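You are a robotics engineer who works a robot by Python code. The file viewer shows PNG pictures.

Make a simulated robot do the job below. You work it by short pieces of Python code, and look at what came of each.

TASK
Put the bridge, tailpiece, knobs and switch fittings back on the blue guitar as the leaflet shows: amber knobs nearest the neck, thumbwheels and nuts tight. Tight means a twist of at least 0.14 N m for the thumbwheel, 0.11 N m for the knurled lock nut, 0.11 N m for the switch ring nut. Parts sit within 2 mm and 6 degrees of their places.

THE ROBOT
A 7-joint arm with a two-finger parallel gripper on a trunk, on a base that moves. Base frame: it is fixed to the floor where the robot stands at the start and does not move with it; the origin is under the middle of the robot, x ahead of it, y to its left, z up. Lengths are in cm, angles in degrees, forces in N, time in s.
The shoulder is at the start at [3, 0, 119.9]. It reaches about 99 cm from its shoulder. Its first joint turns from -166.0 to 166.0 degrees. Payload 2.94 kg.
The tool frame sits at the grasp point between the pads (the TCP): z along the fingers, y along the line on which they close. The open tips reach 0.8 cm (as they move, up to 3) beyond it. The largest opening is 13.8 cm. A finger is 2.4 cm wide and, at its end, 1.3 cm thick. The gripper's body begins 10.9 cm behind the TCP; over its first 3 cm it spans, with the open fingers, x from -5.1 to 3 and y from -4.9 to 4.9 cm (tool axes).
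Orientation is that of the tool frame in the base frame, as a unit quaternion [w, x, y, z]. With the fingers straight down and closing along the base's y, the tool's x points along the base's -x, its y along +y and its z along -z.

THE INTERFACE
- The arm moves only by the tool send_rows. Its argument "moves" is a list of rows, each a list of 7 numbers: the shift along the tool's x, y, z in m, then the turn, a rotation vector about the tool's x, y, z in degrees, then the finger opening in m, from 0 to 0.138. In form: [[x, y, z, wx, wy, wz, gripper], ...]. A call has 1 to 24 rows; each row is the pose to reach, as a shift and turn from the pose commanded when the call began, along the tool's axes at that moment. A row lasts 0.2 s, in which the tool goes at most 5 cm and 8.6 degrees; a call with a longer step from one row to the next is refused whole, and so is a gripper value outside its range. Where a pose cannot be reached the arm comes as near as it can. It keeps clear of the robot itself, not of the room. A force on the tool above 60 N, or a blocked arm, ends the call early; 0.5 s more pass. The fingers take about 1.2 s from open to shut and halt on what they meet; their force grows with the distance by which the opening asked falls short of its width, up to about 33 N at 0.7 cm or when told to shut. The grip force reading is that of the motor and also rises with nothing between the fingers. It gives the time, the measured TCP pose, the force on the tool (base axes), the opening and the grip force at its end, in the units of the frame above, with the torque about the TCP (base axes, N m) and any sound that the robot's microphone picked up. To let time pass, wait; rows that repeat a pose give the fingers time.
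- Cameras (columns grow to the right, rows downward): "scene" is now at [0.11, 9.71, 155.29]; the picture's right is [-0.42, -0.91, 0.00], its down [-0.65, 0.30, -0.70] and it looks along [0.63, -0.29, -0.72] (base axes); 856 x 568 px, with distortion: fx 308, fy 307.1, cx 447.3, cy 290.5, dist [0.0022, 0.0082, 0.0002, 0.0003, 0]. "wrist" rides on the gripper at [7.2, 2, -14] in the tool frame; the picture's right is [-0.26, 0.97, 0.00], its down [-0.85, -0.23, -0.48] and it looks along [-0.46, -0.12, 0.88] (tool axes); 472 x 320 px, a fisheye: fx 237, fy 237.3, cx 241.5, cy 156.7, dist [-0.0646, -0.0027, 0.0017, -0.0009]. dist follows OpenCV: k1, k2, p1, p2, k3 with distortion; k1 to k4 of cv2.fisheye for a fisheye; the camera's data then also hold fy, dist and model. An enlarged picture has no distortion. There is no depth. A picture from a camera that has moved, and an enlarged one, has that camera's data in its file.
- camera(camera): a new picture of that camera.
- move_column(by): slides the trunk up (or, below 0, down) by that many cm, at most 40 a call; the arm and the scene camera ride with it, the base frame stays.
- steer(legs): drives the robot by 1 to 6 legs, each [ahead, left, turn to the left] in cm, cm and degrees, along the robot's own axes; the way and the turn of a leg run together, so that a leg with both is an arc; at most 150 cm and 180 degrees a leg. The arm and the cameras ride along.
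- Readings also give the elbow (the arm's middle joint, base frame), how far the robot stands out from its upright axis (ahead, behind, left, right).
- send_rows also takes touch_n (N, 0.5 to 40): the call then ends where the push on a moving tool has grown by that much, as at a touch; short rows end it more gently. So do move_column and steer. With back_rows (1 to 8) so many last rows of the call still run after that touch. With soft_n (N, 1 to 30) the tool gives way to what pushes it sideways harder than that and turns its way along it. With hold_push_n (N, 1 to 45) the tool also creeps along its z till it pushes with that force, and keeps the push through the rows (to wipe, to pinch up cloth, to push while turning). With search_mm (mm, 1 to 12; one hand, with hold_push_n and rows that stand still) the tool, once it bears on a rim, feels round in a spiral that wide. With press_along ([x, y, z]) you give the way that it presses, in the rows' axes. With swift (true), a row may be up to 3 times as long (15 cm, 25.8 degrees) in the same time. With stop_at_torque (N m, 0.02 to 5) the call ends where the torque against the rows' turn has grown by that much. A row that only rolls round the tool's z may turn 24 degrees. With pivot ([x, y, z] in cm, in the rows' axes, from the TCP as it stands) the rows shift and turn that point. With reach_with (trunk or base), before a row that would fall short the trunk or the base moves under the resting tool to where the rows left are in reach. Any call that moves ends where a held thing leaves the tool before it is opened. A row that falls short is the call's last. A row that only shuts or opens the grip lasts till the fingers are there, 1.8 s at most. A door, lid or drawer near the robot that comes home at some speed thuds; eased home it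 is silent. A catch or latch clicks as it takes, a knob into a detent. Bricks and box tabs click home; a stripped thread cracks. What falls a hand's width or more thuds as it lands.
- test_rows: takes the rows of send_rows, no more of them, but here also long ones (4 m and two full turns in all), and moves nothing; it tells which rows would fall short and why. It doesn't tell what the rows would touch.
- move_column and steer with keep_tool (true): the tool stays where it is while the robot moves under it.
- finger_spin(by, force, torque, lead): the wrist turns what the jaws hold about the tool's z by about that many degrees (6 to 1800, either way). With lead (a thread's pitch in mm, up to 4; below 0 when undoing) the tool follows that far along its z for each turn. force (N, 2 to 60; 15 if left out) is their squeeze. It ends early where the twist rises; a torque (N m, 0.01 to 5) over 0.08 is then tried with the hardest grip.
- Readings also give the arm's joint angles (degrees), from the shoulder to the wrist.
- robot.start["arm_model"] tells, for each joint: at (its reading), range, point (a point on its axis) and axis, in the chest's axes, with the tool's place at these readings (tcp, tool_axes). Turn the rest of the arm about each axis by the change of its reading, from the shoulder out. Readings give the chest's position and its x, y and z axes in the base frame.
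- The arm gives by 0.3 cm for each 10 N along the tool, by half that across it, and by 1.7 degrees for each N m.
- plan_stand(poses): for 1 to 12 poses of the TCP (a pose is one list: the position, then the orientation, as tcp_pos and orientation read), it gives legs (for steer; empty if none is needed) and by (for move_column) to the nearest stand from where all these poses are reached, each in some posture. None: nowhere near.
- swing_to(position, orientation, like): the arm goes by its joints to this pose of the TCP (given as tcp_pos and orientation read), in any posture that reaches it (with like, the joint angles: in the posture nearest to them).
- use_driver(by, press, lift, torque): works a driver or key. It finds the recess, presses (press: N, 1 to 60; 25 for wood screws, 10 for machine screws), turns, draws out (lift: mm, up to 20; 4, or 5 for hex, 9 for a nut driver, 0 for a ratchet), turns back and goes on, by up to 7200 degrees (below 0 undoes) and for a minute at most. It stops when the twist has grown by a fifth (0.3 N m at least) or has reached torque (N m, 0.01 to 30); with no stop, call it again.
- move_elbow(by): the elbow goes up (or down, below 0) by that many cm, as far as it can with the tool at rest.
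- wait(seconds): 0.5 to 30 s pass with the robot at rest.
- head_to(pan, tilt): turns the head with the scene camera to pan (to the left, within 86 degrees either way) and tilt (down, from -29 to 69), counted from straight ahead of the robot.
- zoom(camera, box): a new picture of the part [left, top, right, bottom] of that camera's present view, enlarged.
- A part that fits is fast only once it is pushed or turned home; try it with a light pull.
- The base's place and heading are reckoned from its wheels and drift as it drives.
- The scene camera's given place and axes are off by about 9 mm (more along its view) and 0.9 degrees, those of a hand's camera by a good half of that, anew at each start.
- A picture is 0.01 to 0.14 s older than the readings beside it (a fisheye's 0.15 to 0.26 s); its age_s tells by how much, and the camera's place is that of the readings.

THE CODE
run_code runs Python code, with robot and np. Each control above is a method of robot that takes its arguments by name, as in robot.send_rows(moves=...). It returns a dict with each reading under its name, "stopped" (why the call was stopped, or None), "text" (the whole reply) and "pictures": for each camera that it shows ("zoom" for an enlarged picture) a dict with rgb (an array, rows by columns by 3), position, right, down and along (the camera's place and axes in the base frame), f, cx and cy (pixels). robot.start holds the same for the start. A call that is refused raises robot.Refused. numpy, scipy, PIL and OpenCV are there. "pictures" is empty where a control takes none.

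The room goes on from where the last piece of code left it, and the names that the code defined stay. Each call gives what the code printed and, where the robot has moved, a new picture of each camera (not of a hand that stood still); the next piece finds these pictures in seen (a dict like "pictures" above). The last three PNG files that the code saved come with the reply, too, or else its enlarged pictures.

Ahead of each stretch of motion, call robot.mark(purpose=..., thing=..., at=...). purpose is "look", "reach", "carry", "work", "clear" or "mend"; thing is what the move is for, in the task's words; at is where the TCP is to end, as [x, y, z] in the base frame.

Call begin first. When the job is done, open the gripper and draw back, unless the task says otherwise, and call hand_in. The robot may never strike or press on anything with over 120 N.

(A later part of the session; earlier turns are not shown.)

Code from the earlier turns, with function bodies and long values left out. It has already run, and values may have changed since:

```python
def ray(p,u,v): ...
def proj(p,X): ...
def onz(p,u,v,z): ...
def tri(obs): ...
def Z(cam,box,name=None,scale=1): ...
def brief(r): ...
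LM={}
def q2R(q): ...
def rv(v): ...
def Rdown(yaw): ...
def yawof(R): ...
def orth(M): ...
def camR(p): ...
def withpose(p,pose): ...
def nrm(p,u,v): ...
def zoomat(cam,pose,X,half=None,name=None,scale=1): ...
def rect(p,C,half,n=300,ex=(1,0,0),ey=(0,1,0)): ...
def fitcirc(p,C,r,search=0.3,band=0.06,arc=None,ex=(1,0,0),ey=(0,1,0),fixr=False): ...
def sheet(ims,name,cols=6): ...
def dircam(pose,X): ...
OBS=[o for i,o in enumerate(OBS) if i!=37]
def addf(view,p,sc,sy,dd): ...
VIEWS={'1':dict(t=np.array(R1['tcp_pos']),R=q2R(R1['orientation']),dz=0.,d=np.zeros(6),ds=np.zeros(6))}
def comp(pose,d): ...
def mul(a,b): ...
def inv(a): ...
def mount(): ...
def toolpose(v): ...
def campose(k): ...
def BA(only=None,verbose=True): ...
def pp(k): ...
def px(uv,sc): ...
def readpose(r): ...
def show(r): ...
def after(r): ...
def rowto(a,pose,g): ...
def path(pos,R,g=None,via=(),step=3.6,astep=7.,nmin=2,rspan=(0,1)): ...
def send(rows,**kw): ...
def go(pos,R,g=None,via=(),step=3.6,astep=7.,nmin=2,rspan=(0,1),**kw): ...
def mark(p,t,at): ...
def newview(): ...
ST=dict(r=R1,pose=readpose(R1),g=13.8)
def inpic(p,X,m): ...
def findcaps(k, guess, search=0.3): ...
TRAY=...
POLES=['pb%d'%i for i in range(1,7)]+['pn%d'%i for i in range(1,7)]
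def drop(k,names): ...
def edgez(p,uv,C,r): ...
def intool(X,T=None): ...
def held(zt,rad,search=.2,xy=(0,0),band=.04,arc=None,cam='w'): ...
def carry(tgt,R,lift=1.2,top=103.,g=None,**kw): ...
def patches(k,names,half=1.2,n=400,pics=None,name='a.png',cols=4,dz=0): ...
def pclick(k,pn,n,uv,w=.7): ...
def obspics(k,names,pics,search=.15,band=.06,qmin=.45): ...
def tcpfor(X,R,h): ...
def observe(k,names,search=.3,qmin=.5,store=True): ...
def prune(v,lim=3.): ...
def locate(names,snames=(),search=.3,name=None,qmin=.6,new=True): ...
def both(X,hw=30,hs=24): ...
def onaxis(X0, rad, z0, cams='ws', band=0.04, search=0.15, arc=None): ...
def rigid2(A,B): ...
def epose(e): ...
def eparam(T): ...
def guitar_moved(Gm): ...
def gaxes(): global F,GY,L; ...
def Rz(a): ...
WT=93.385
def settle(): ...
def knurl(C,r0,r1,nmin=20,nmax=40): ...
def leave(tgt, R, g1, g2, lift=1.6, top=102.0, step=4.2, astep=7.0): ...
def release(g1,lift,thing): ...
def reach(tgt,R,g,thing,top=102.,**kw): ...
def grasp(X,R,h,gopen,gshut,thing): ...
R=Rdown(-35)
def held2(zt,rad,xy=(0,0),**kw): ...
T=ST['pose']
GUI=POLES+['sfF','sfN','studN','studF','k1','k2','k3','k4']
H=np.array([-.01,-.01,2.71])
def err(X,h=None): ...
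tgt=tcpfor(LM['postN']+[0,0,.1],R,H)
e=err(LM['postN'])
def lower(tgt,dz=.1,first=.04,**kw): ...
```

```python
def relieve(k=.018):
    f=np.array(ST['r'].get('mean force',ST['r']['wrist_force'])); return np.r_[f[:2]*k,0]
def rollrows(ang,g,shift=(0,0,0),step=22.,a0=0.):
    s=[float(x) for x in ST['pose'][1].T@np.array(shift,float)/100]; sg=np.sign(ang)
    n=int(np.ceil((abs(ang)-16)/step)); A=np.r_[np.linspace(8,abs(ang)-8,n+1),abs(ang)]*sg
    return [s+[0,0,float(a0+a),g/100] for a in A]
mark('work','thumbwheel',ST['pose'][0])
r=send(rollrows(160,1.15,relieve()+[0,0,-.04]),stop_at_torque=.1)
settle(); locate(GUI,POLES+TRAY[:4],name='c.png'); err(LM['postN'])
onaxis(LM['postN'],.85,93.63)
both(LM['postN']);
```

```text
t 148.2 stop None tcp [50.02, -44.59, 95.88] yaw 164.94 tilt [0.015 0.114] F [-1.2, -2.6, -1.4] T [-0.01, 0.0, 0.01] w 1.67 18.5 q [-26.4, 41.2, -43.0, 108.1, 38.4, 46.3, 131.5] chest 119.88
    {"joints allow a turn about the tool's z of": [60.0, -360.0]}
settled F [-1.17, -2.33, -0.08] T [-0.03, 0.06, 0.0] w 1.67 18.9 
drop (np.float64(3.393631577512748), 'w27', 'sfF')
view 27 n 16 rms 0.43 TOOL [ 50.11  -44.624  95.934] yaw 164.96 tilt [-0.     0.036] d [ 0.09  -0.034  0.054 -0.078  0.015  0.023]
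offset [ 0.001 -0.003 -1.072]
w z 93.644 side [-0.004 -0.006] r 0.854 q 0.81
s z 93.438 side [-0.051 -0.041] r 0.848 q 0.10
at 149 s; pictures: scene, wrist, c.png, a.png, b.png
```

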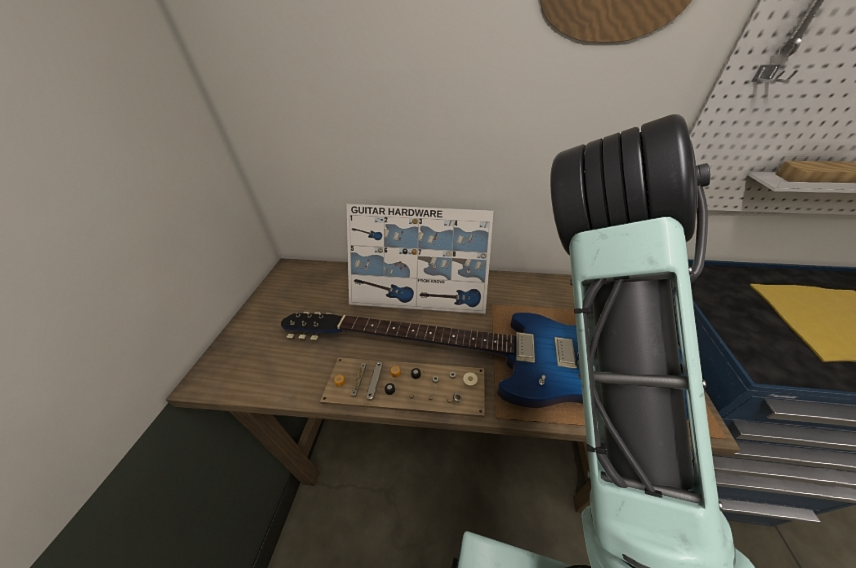

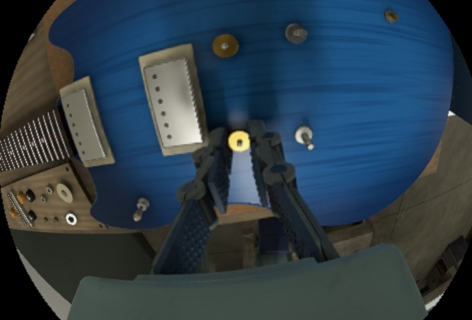

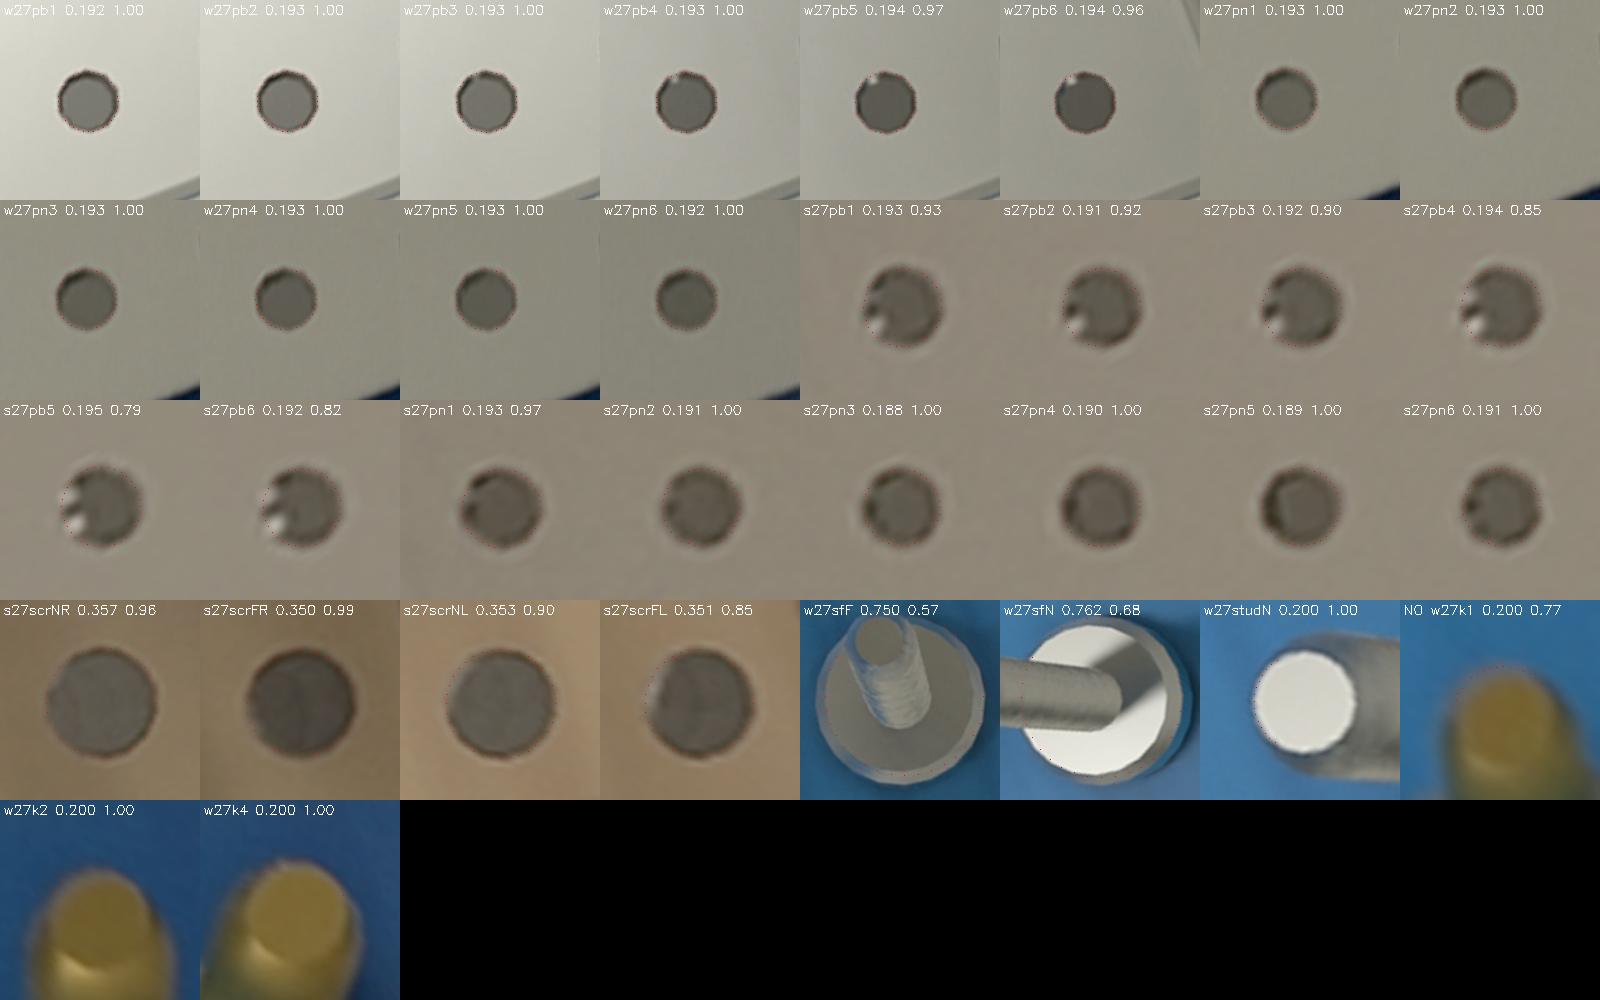

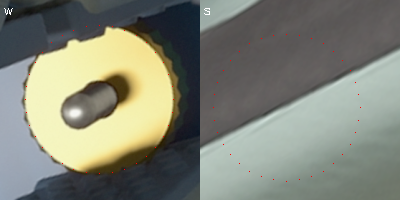

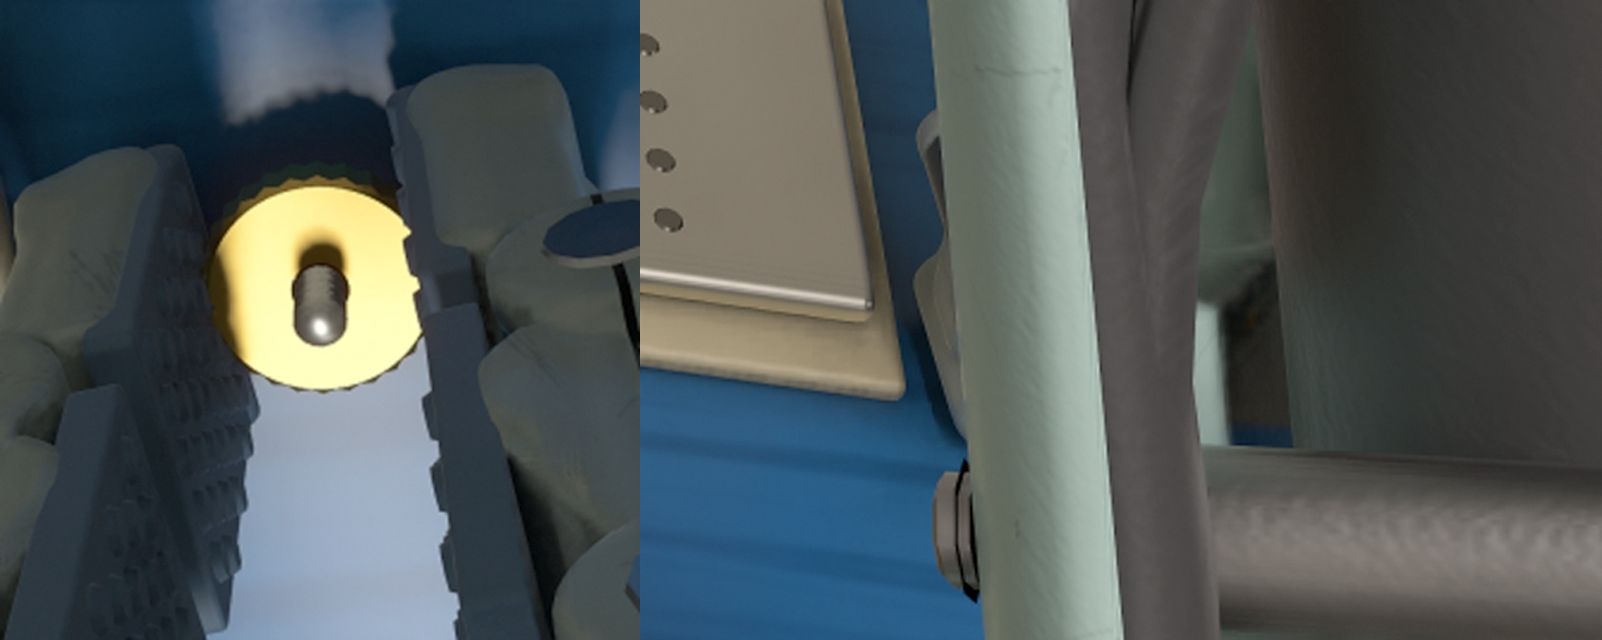

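```python
def regrip(back,gopen,gshut,shift=(0,0,0),lift=.15):
    Rt=ST['pose'][1].T; s=Rt@np.array(shift,float)/100; u=Rt@(np.array(shift,float)+[0,0,lift])/100
    n=int(np.ceil((back-16)/23.5)); A=np.linspace(8,back-8,n+1)
    rows=[[0,0,0,0,0,0,gopen/100]]+[list(u)+[0,0,-a,gopen/100] for a in A]+[list(s)+[0,0,-back,gopen/100]]
    if gshut is not None: rows.append(list(s)+[0,0,-back,gshut/100])
    return send([[float(x) for x in w] for w in rows])
r=regrip(330,2.25,1.2,relieve(.012)+[0,0,.02])
locate(GUI); print('axis in tool',intool(np.r_[LM['postN'][:2],93.65]))
onaxis(LM['postN'],.85,93.63,cams='w')
both(LM['postN']);
```

```text
t 153.4 stop None tcp [50.32, -44.6, 95.94] yaw 135.08 tilt [0.025 0.362] F [-0.3, -2.2, 2.2] T [-0.05, -0.01, -0.03] w 1.71 19.3 q [35.4, 39.0, 36.6, 107.7, -31.9, 44.2, -142.8] chest 119.88
    {"joints allow a turn about the tool's z of": [360.0, -50.0]}
view 28 n 14 rms 0.69 TOOL [ 50.18  -44.732  95.961] yaw 135.30 tilt [0.045 0.476] d [-0.14  -0.132  0.021  0.114 -0.021  0.227]
axis in tool [-0.131 -0.018  2.312]
w z 93.638 side [-0.008 -0.004] r 0.856 q 0.85
at 153 s; pictures: scene, wrist, a.png, b.png
```

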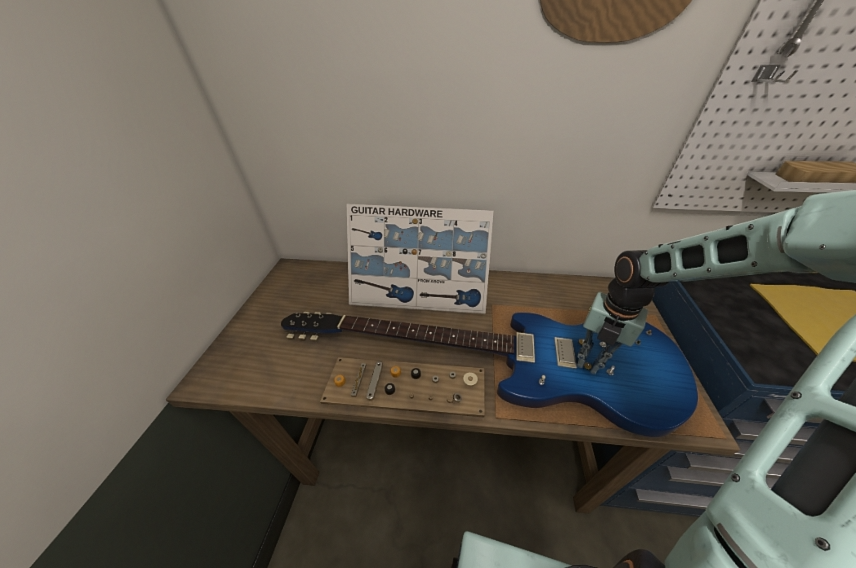

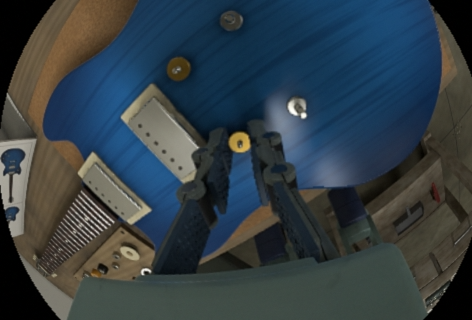

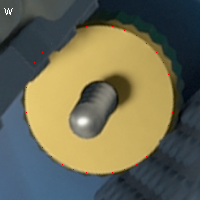

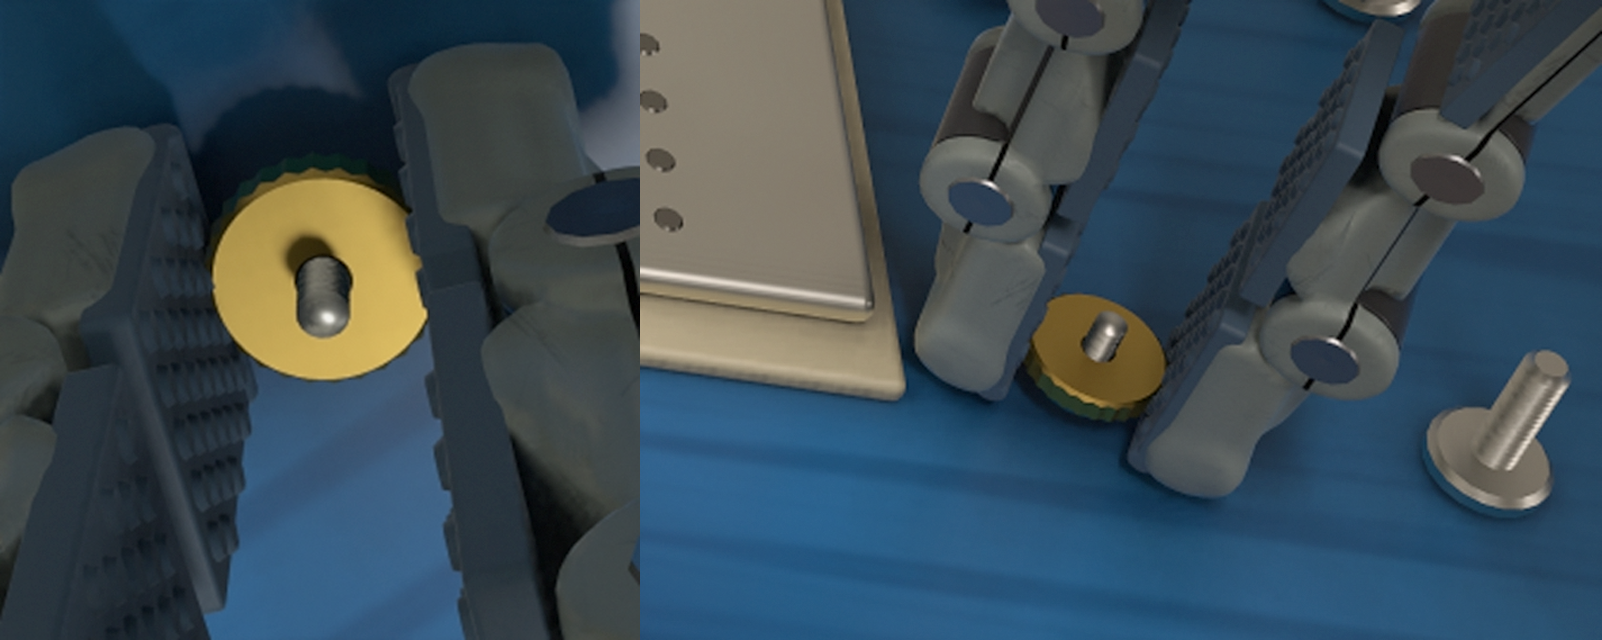

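```python
def stroke(ang,g,h,drift=(0,0,0),shift=(0,0,0),step=22.,tq=.09,dz=0.):
    R0=ST['pose'][1]; h=np.array([h[0],h[1],0.])
    def row(a,a_s):
        s=(h-Rz(a_s)@h+R0.T@(np.array(shift,float)+(np.array([0,0,dz])-np.array(drift,float))*a_s/ang))/100
        return [float(x) for x in list(s)+[0,0,a,g/100]]
    n=int(np.ceil((ang-16)/step)); A=np.r_[np.linspace(8,ang-8,n+1),ang]
    if not ST.get('noshift'):
        try: return send([row(a,a) for a in A],stop_at_torque=tq)
        except robot.Refused as e: print('refused:',e); ST['noshift']=True
    m=max(2,int(round(ang/80))+1); n=int(np.ceil((ang-8.4*m)/min(23.8,step*1.08))); big=(ang-8.4*m)/n
    seq=[]
    for i in range(m-1): seq+=[8.4]+[big]*(round(n*(i+1)/(m-1))-round(n*i/(m-1)))
    seq.append(8.4); A=np.cumsum(seq); rows=[]; idx=[i for i,s in enumerate(seq) if s==8.4]
    for i,a in enumerate(A):
        if i in idx: j=idx.index(i); a_s=a if j==len(idx)-1 else (a+A[idx[j+1]-1])/2
        rows.append(row(a,a_s))
    return send(rows,stop_at_torque=tq)
hh=intool(np.r_[LM['postN'][:2],93.65])-[0,-.012,0]
r=stroke(340,1.2,hh,drift=(-.06,.12,0),shift=relieve(.015))
settle(); locate(GUI,POLES+TRAY[:4]); print('axis in tool',intool(np.r_[LM['postN'][:2],93.58]))
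onaxis(LM['postN'],.85,93.58,cams='w')
def gcheck():
    v=ST['v']; pose=campose('s'+v); O=[o for o in OBS if o[0]=='s'+v]
    for grp in (POLES[:6],POLES[6:],TRAY):
        d=[pose[0]+(pose[1]@o[2])*(LM[o[1]][2]-pose[0][2])/(pose[1]@o[2])[2]-LM[o[1]] for o in O if o[1] in grp]
        if d: print('scene res',len(d),np.median(d,axis=0)[:2],end='; ')
    print(VIEWS[v]['ds'])
gcheck()
both(LM['postN']);
```

```text
t 157.2 stop None tcp [50.15, -44.53, 95.85] yaw 154.93 tilt [-0.174  0.274] F [-0.8, 1.5, -0.1] T [0.1, -0.01, 0.02] w 1.71 18.8 q [-27.7, 42.5, -45.3, 107.5, 40.7, 47.9, 139.7] chest 119.94
    {"joints allow a turn about the tool's z of": [50.0, -360.0]}
settled F [-0.56, 2.46, 0.02] T [0.04, 0.0, 0.0] w 1.71 18.4 
view 29 n 15 rms 0.57 TOOL [ 50.2   -44.687  95.872] yaw 155.05 tilt [-0.178  0.321] d [ 0.05  -0.157  0.022  0.048  0.003  0.005]
axis in tool [-0.111 -0.022  2.293]
w z 93.582 side [-0.008 -0.009] r 0.856 q 0.83
scene res 6 [-0.001  0.001]; scene res 6 [0.    0.001]; scene res 4 [ 0.003 -0.002]; [ 0.002  0.005 -0.05  -0.004  0.007  0.004]
at 158 s; pictures: scene, wrist, a.png, b.png
```

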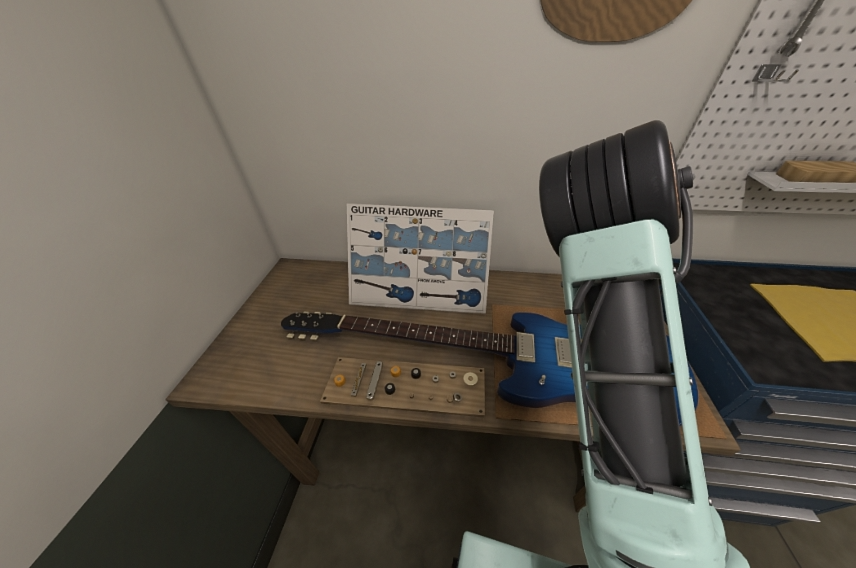

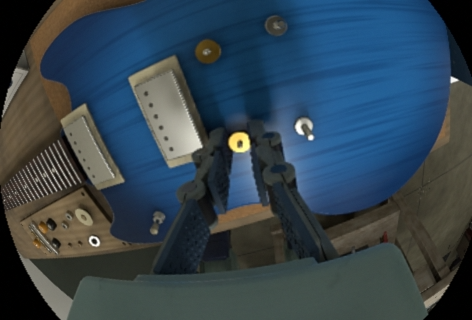

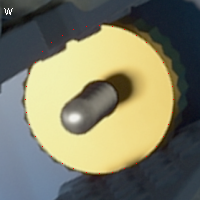

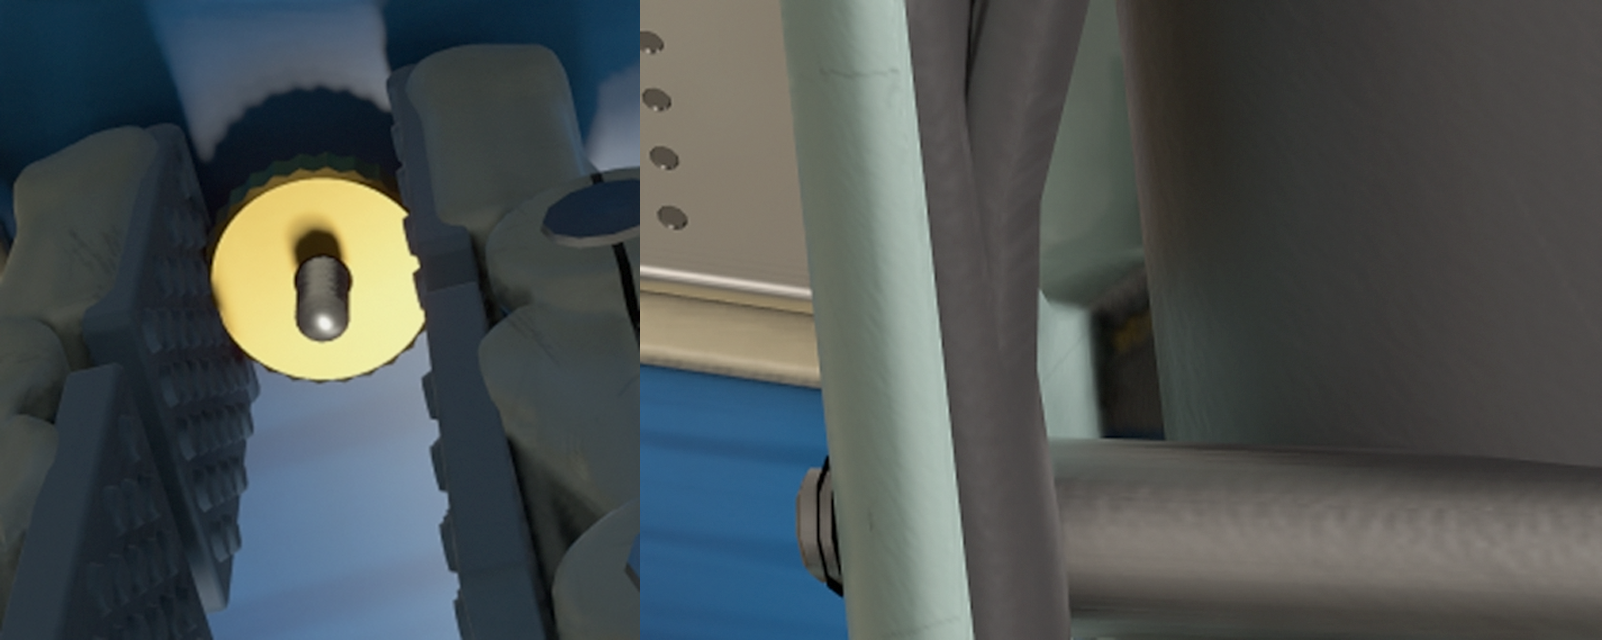

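```python
ST['c']=np.zeros(3)
def send(rows,**kw):
    R0=ST['pose'][1]; r=robot.send_rows(moves=rows,**kw); ST['g']=rows[-1][6]*100
    if not r['stopped']: ST['c']=ST['c']+R0@np.array(rows[-1][:3])*100
    return after(r)
def centre(X,zt):
    T=ST['pose']; h=intool(np.r_[X[:2],zt])-[0,-.012,0]; off=-(T[1]@np.r_[h[:2],0])
    print('axis in tool',h); return ST['c']-off*[1,1,0]+relieve(.015),h
ce,_=centre(LM['postN'],93.6)
R28=toolpose('28')[1]; h28=np.r_[hh[:2],0]
c28=-(np.array([.055,-.153,0])+R28@(h28-Rz(340)@h28)); cs=c28+R28@h28+[-.005,-.033,0]; cs[2]=0
print(cs,ce)
def cycle(X,ztop,rad,pitch,gopen,gshut,back=340,ang=340,step=22.,dzs=0.,follow=0.,lift=.15,zmax=2.6,wmin=1.55,tq=.09):
    global cs,ce
    d=cs-ST['c']; d[2]=dzs
    r=regrip(back,gopen,gshut,d,lift); locate(GUI); cs,h=centre(X,ztop)
    if r['stopped'] or r['grip_width']<wmin or h[2]>zmax or np.hypot(*h[:2])>.25 or np.linalg.norm(r['wrist_force'])>9: print('HOLD NOT OK'); return False
    r=stroke(ang,gshut,h,drift=(cs-ce)*[1,1,0],shift=relieve(.015),step=step,dz=-follow*pitch*ang/360,tq=tq)
    settle(); locate(GUI,POLES+TRAY[:4]); gcheck()
    if r['stopped']: return False
    ce,h=centre(X,ztop-pitch*ang/360); onaxis(X,rad,ztop-pitch*ang/360-.02,cams='w')
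    return np.linalg.norm(ST['r']['mean force'])<9
mark('work','thumbwheel',ST['pose'][0])
ok=cycle(LM['postN'],93.6,.85,.07,2.25,1.2)
if ok: ok=cycle(LM['postN'],93.535,.85,.07,2.25,1.2)
print(ok,cs,ce)
both(LM['postN']);
```

```text
axis in tool [-0.111 -0.01   2.273]
[-0.176  0.18   0.   ] [-0.105  0.093  0.   ]
t 162.4 stop None tcp [49.98, -44.58, 96.04] yaw 135.23 tilt [-0.081  0.405] F [-0.3, -0.2, -0.4] T [0.01, 0.0, -0.04] w 1.75 19.8 q [35.2, 38.4, 36.4, 108.0, -31.4, 44.4, -142.9] chest 119.94
    {"joints allow a turn about the tool's z of": [360.0, -50.0]}
view 30 n 14 rms 0.88 TOOL [ 50.007 -44.547  96.069] yaw 135.25 tilt [-0.118  0.418] d [0.027 0.033 0.029 0.013 0.037 0.027]
axis in tool [ 0.126 -0.002  2.468]
t 166.2 stop None tcp [49.99, -44.58, 95.93] yaw 154.82 tilt [-0.397  0.324] F [-2.6, -1.3, 2.5] T [0.02, 0.06, 0.0] w 1.75 20.0 q [-28.2, 42.5, -45.8, 107.8, 40.8, 48.1, 139.9] chest 119.91
    {"joints allow a turn about the tool's z of": [50.0, -360.0]}
settled F [-1.98, -1.01, 2.31] T [-0.01, 0.06, -0.02] w 1.75 18.8 
view 31 n 14 rms 0.60 TOOL [ 49.986 -44.579  95.997] yaw 154.82 tilt [-0.322  0.322] d [-0.004 -0.009  0.067  0.023  0.036  0.001]
scene res 6 [-0.  0.]; scene res 6 [-0.001  0.003]; scene res 4 [ 0.003 -0.006]; [-0.02  -0.001  0.036 -0.005  0.013 -0.01 ]
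axis in tool [ 0.135 -0.005  2.462]
w z 93.497 side [-0.001 -0.001] r 0.852 q 0.86
t 171.4 stop None tcp [50.11, -44.56, 95.77] yaw 135.33 tilt [-0.274  0.237] F [-0.3, -0.6, -0.9] T [-0.05, 0.02, 0.0] w 1.67 19.0 q [33.6, 38.2, 34.4, 107.7, -30.3, 43.8, -143.9] chest 119.93
    {"joints allow a turn about the tool's z of": [360.0, -50.0]}
view 32 n 14 rms 0.84 TOOL [ 50.091 -44.612  95.961] yaw 135.35 tilt [-0.256  0.269] d [-0.019 -0.052  0.191  0.032 -0.019  0.019]
axis in tool [0.02  0.002 2.426]
t 175.2 stop None tcp [50.17, -44.51, 95.93] yaw 154.82 tilt [-0.174  0.274] F [-1.2, -1.3, -0.5] T [-0.03, -0.01, -0.01] w 1.67 18.6 q [-28.1, 42.6, -45.7, 107.8, 41.0, 47.8, 139.7] chest 119.93
    {"joints allow a turn about the tool's z of": [50.0, -360.0]}
settled F [-1.32, -2.32, -0.26] T [-0.02, -0.03, -0.02] w 1.67 18.9 
view 33 n 14 rms 0.56 TOOL [ 50.087 -44.634  95.942] yaw 154.90 tilt [-0.171  0.28 ] d [-0.073 -0.124  0.012  0.007 -0.003  0.081]
scene res 6 [-0.001  0.   ]; scene res 6 [0.    0.003]; scene res 4 [ 0.001 -0.005]; [-0.01  -0.007  0.034 -0.009  0.003 -0.013]
axis in tool [ 0.014 -0.01   2.474]
w z 93.439 side [-0.004 -0.004] r 0.854 q 0.81
True [-0.081  0.065 -0.   ] [-0.146  0.054 -0.   ]
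at 176 s; pictures: scene, wrist, a.png, b.png
```

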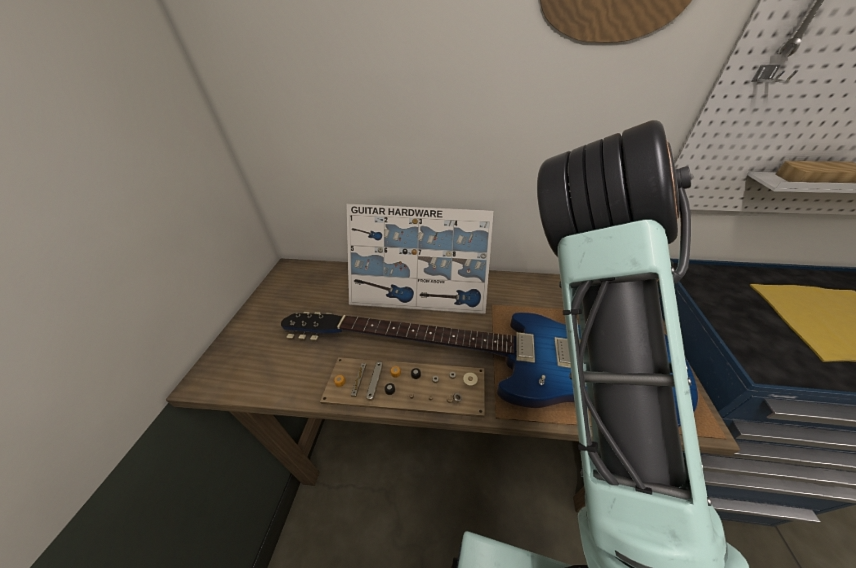

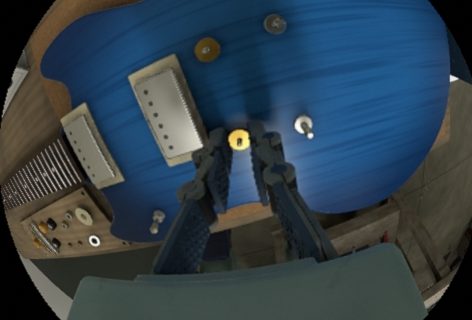

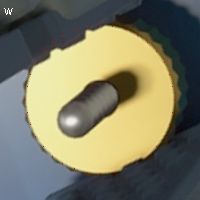

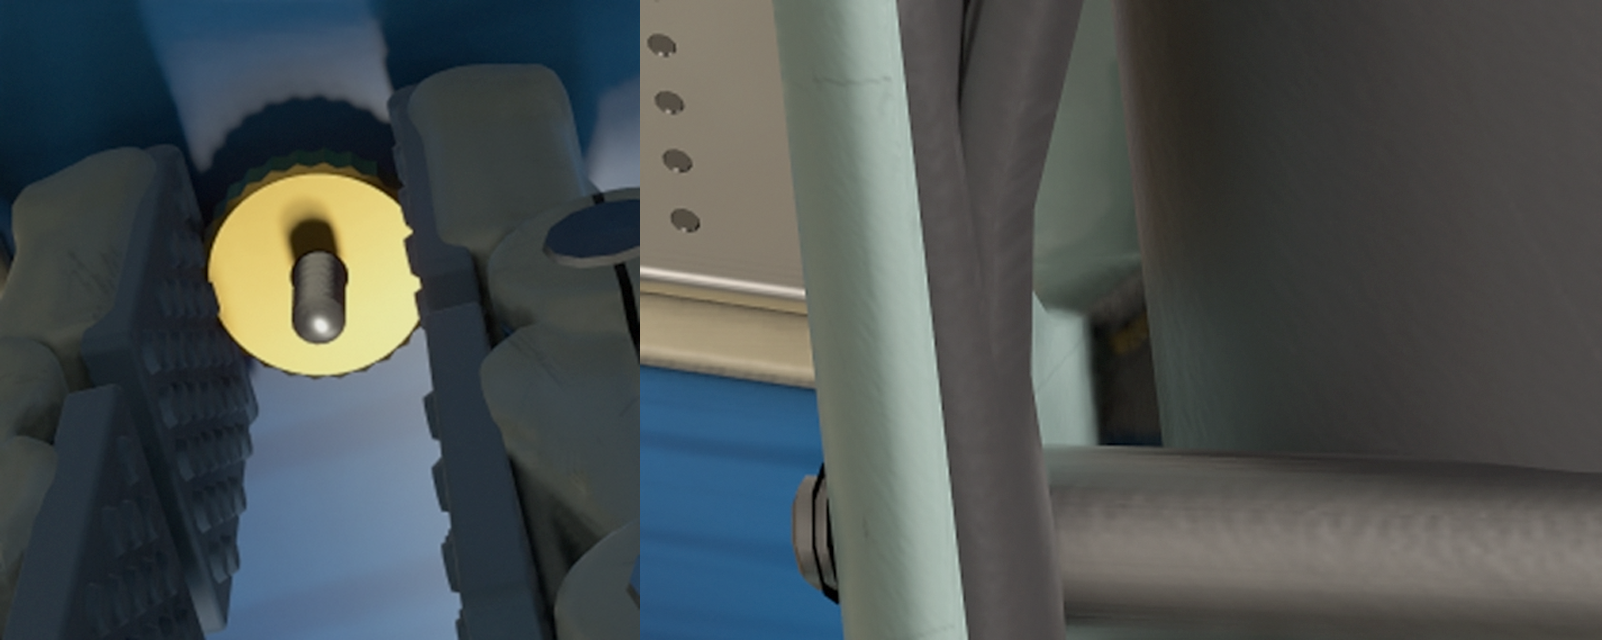

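```python
ok=cycle(LM['postN'],93.47,.85,.07,2.25,1.2,step=18.,dzs=-.02,follow=.5)
print(ok,cs,ce)
both(LM['postN']);
```

```text
t 180.7 stop None tcp [50.1, -44.6, 95.98] yaw 135.08 tilt [-0.124  0.299] F [-2.2, -1.9, 4.1] T [-0.04, 0.0, 0.0] w 1.77 18.2 q [34.0, 38.3, 35.0, 107.6, -30.6, 44.0, -143.4] chest 119.89
    {"joints allow a turn about the tool's z of": [360.0, -50.0]}
view 34 n 14 rms 0.71 TOOL [ 50.133 -44.671  96.033] yaw 135.11 tilt [-0.165  0.292] d [ 0.033 -0.071  0.053 -0.008  0.041  0.035]
axis in tool [-0.052 -0.006  2.563]
t 184.6 stop stopped in row 17: the torque grew by the amount asked; the commanded pose is now the measured one tcp [50.12, -44.65, 95.89] yaw -137.91 tilt [-0.099  0.576] F [0.3, 0.9, 0.0] T [-0.02, -0.03, -0.07] w 1.68 18.3 q [-17.8, 37.4, -31.6, 107.7, 28.3, 43.3, 81.9] chest 119.89
    {"joints allow a turn about the tool's z of": [120.0, -330.0], 'stopped in row 17': 'the torque grew by the amount asked; the commanded pose is now the measured one'}
settled F [0.05, 0.24, -0.3] T [-0.01, 0.03, -0.02] w 1.68 18.0 
view 35 n 12 rms 0.39 TOOL [ 50.129 -44.625  95.941] yaw -138.13 tilt [-0.199  0.431] d [ 0.009  0.025  0.051 -0.104 -0.007  0.14 ]
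scene res 6 [-0.     0.002]; scene res 6 [-0.     0.003]; scene res 4 [ 0.002 -0.006]; [-0.011  0.002  0.082 -0.009 -0.004 -0.003]
False [-0.147  0.078 -0.02 ] [-0.146  0.054 -0.   ]
at 185 s; pictures: scene, wrist, b.png
```

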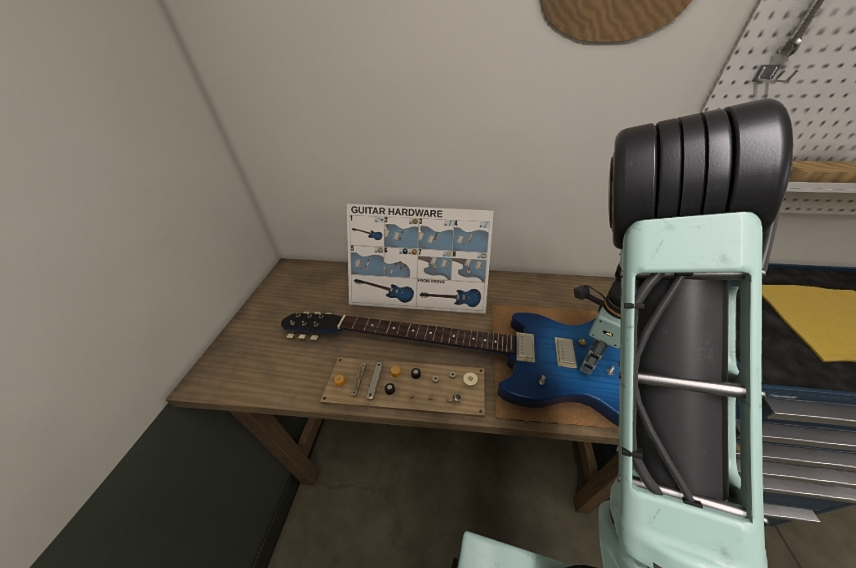

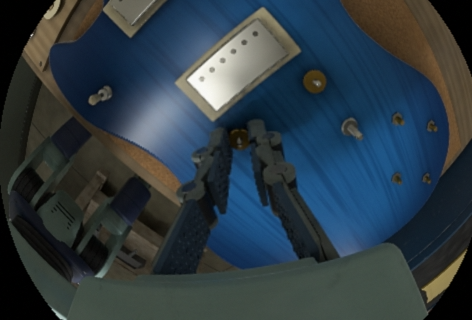

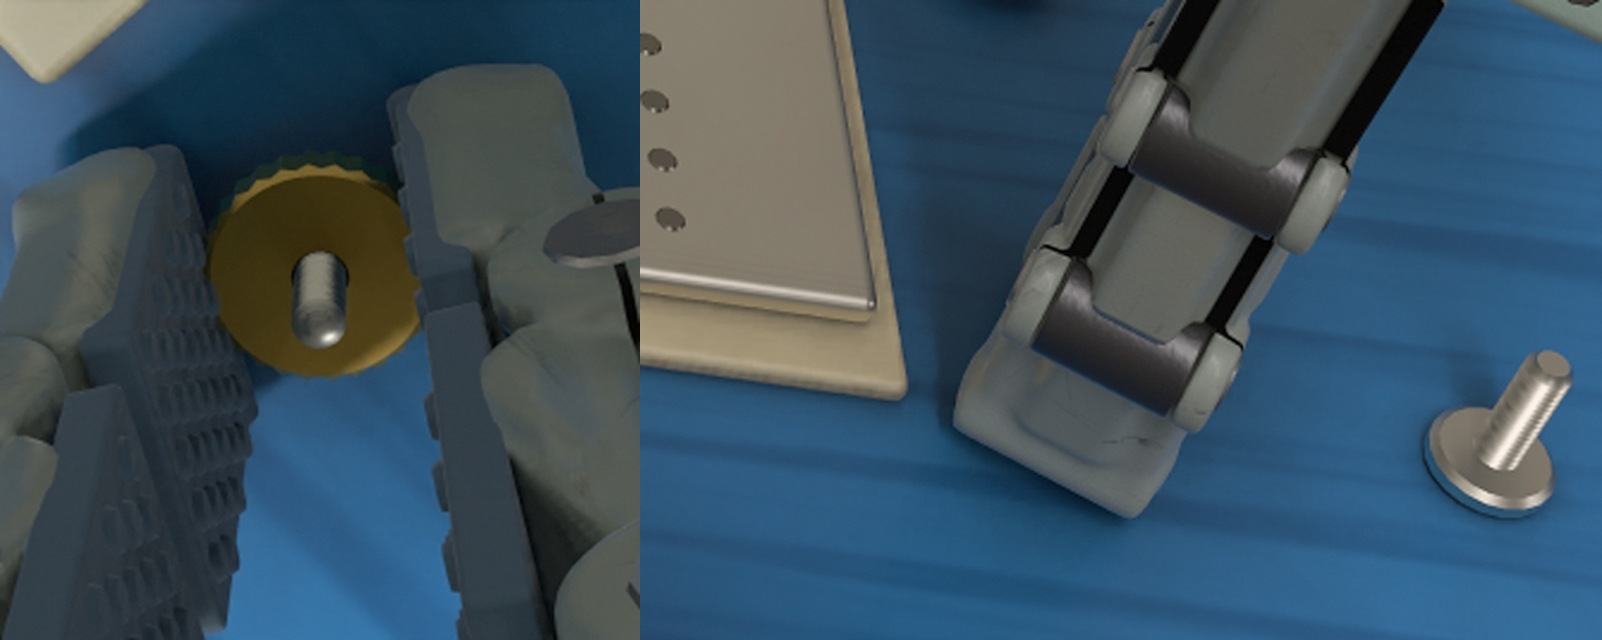

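```python
onaxis(LM['postN'],.85,93.36,cams='w')
print(knurl(np.r_[LM['postN'][:2],WT-.08],.85,.9))
def snug(deg,g,tq=.3):
    n=max(2,int(np.ceil(deg/1.5))); r=send([[0,0,0,0,0,deg*i/n,g/100] for i in range(1,n+1)],stop_at_torque=tq)
    t=[r['ft_torque'][2],settle()['ft_torque'][2]]; print('twist',t); return np.mean(t)
tq=snug(5,1.2); locate(GUI)
print(knurl(np.r_[LM['postN'][:2],WT-.08],.85,.9))
both(LM['postN']);
```

```text
w z 93.413 side [-0.002  0.004] r 0.853 q 0.54
(27, {28: -4.87, 30: -2.37})
t 186.2 stop None tcp [50.12, -44.65, 95.89] yaw -142.44 tilt [0.033 0.616] F [-1.1, -1.0, -0.1] T [-0.03, 0.03, 0.1] w 1.68 17.4 q [-18.5, 37.7, -32.6, 107.7, 29.2, 43.5, 85.6] chest 119.89
    {"joints allow a turn about the tool's z of": [110.0, -330.0]}
settled F [0.28, -0.23, 0.38] T [-0.01, 0.0, 0.07] w 1.68 17.9 
twist [0.1, 0.07]
view 36 n 16 rms 0.49 TOOL [ 50.119 -44.624  95.915] yaw -142.72 tilt [0.041 0.452] d [-0.001  0.026  0.025 -0.056  0.029  0.083]
(27, {28: 5.7, 30: -4.91})
at 187 s; pictures: scene, wrist, a.png, b.png
```

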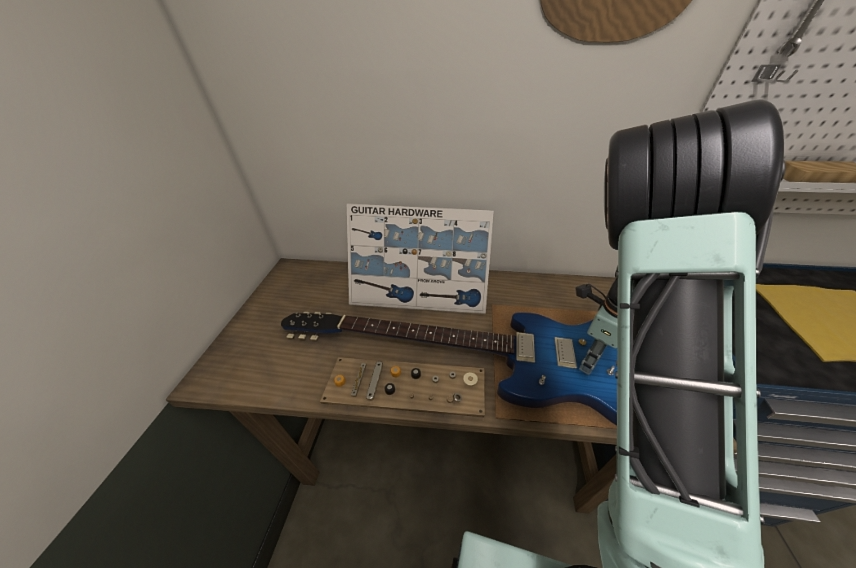

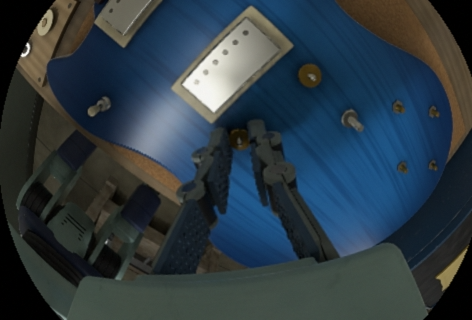

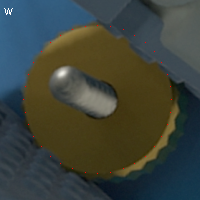

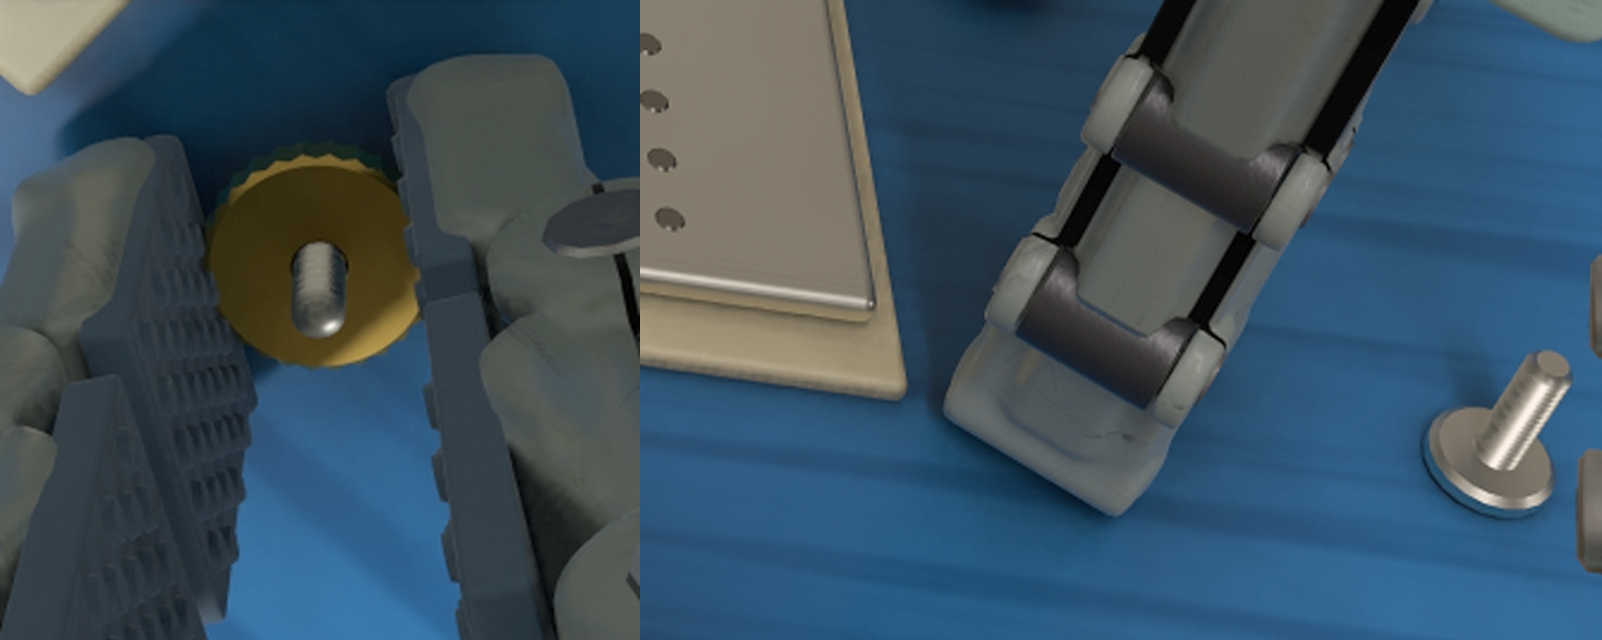

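```python
rows=[[0,0,.0003,0,0,0,.010]]+[[0,0,.0003,0,0,1.5*i,.010] for i in range(1,12)]
r=send(rows,stop_at_torque=.27); settle(); locate(GUI); print(intool(np.r_[LM['postN'][:2],WT]))
print(knurl(np.r_[LM['postN'][:2],WT-.08],.85,.9))
both(LM['postN']);
```

```text
t 190.5 stop None tcp [50.13, -44.65, 95.86] yaw -159.02 tilt [-0.033  0.81 ] F [-0.6, -1.0, 0.9] T [-0.01, -0.05, 0.15] w 1.72 33.2 q [-21.0, 38.9, -36.2, 107.6, 32.7, 44.8, 99.4] chest 119.89
    {"joints allow a turn about the tool's z of": [90.0, -350.0]}
settled F [-0.45, 0.28, 0.39] T [0.01, 0.0, 0.15] w 1.72 32.7 
view 37 n 17 rms 0.48 TOOL [ 50.124 -44.643  95.892] yaw -159.05 tilt [0.063 0.658] d [ 0.004  0.017  0.032 -0.172  0.016  0.099]
[-0.021 -0.016  2.507]
(27, {28: 3.19, 30: 3.77})
at 191 s; pictures: scene, wrist, b.png
```

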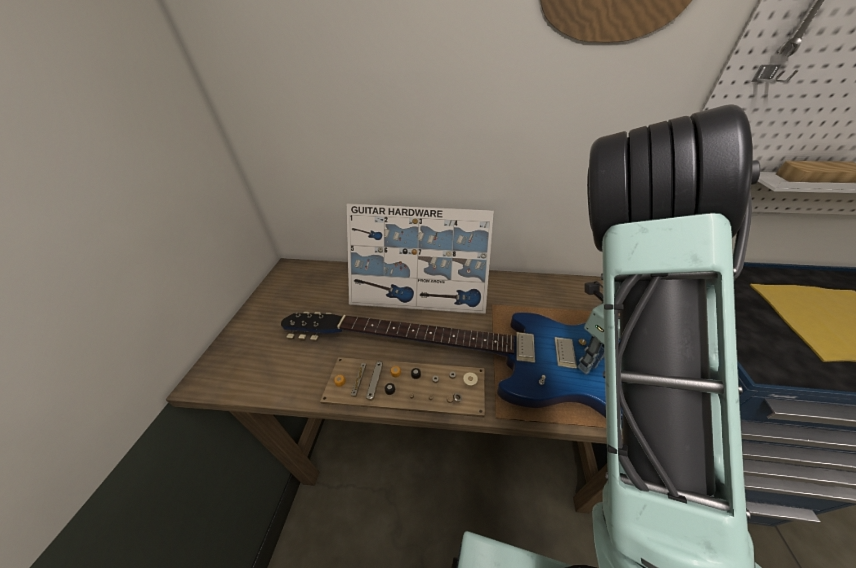

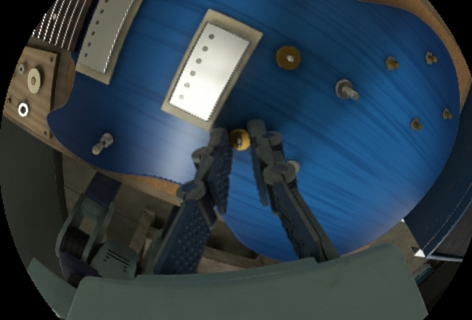

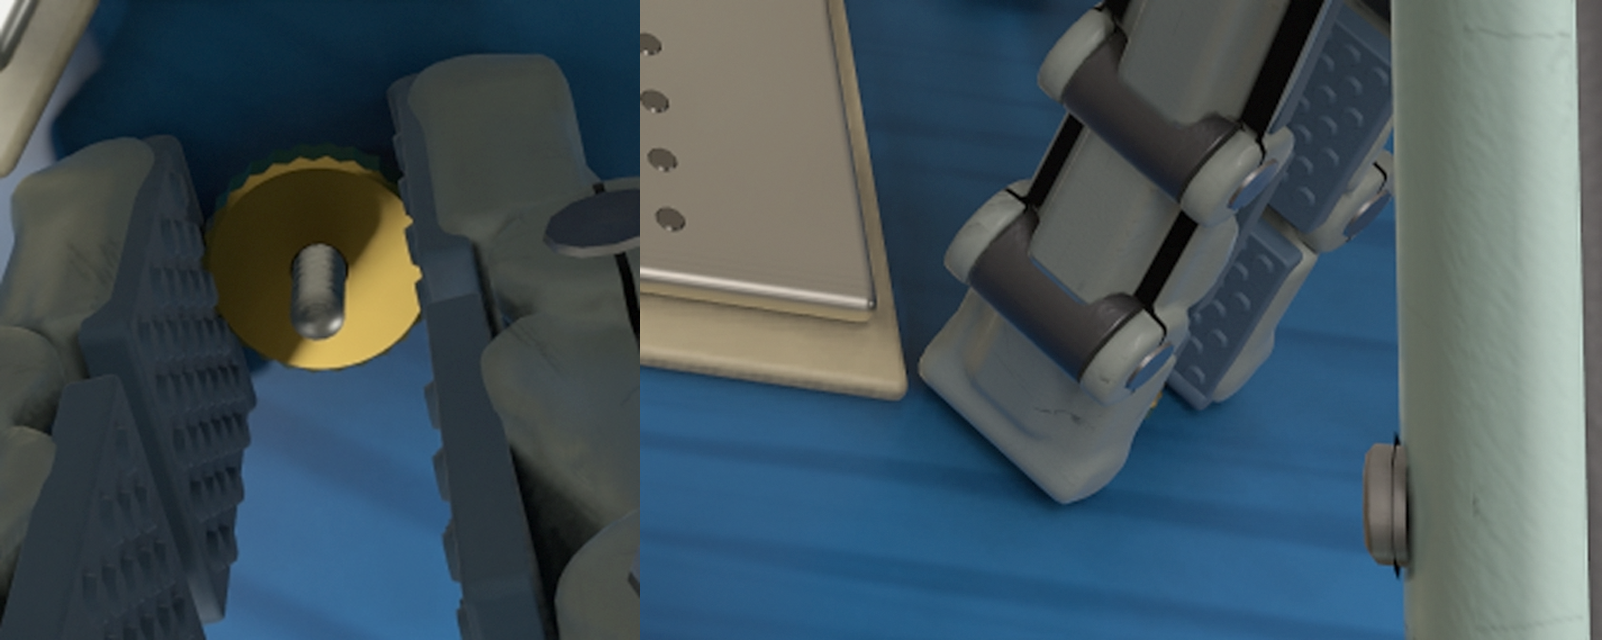

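```python
tq=snug(13,1.0); locate(GUI,POLES+TRAY); gcheck(); print(intool(np.r_[LM['postN'][:2],WT]))
print(knurl(np.r_[LM['postN'][:2],WT-.08],.85,.9))
onaxis(LM['postF'],.85,93.36,cams='w');onaxis(LM['postN'],.85,93.36,cams='w')
both(LM['postN']);
Z('scene',[420,218,490,255],'c.png',1.8);
```

```text
t 193.1 stop None tcp [50.16, -44.64, 95.86] yaw -172.32 tilt [-0.031  0.457] F [0.9, 0.4, 0.1] T [0.06, 0.02, 0.03] w 1.72 31.5 q [-23.5, 40.0, -39.3, 107.7, 35.3, 45.5, 110.8] chest 119.89
    {"joints allow a turn about the tool's z of": [80.0, -360.0]}
settled F [-0.37, 0.93, 0.07] T [0.06, -0.01, 0.0] w 1.72 31.6 
twist [0.03, 0.0]
view 38 n 19 rms 0.42 TOOL [ 50.158 -44.636  95.887] yaw -172.23 tilt [-0.072  0.402] d [-0.002  0.004  0.027 -0.055  0.041  0.092]
scene res 6 [-0.     0.002]; scene res 6 [0.    0.004]; scene res 15 [ 0. -0.]; [-0.014  0.008  0.089 -0.009 -0.003 -0.   ]
[-0.051 -0.018  2.503]
(27, {28: 3.54, 30: 3.19})
w z 93.165 side [-0.014  0.007] r 0.893 q 0.93
w z 93.392 side [-0.001 -0.006] r 0.853 q 0.60
at 194 s; pictures: scene, wrist, a.png, b.png, c.png
```

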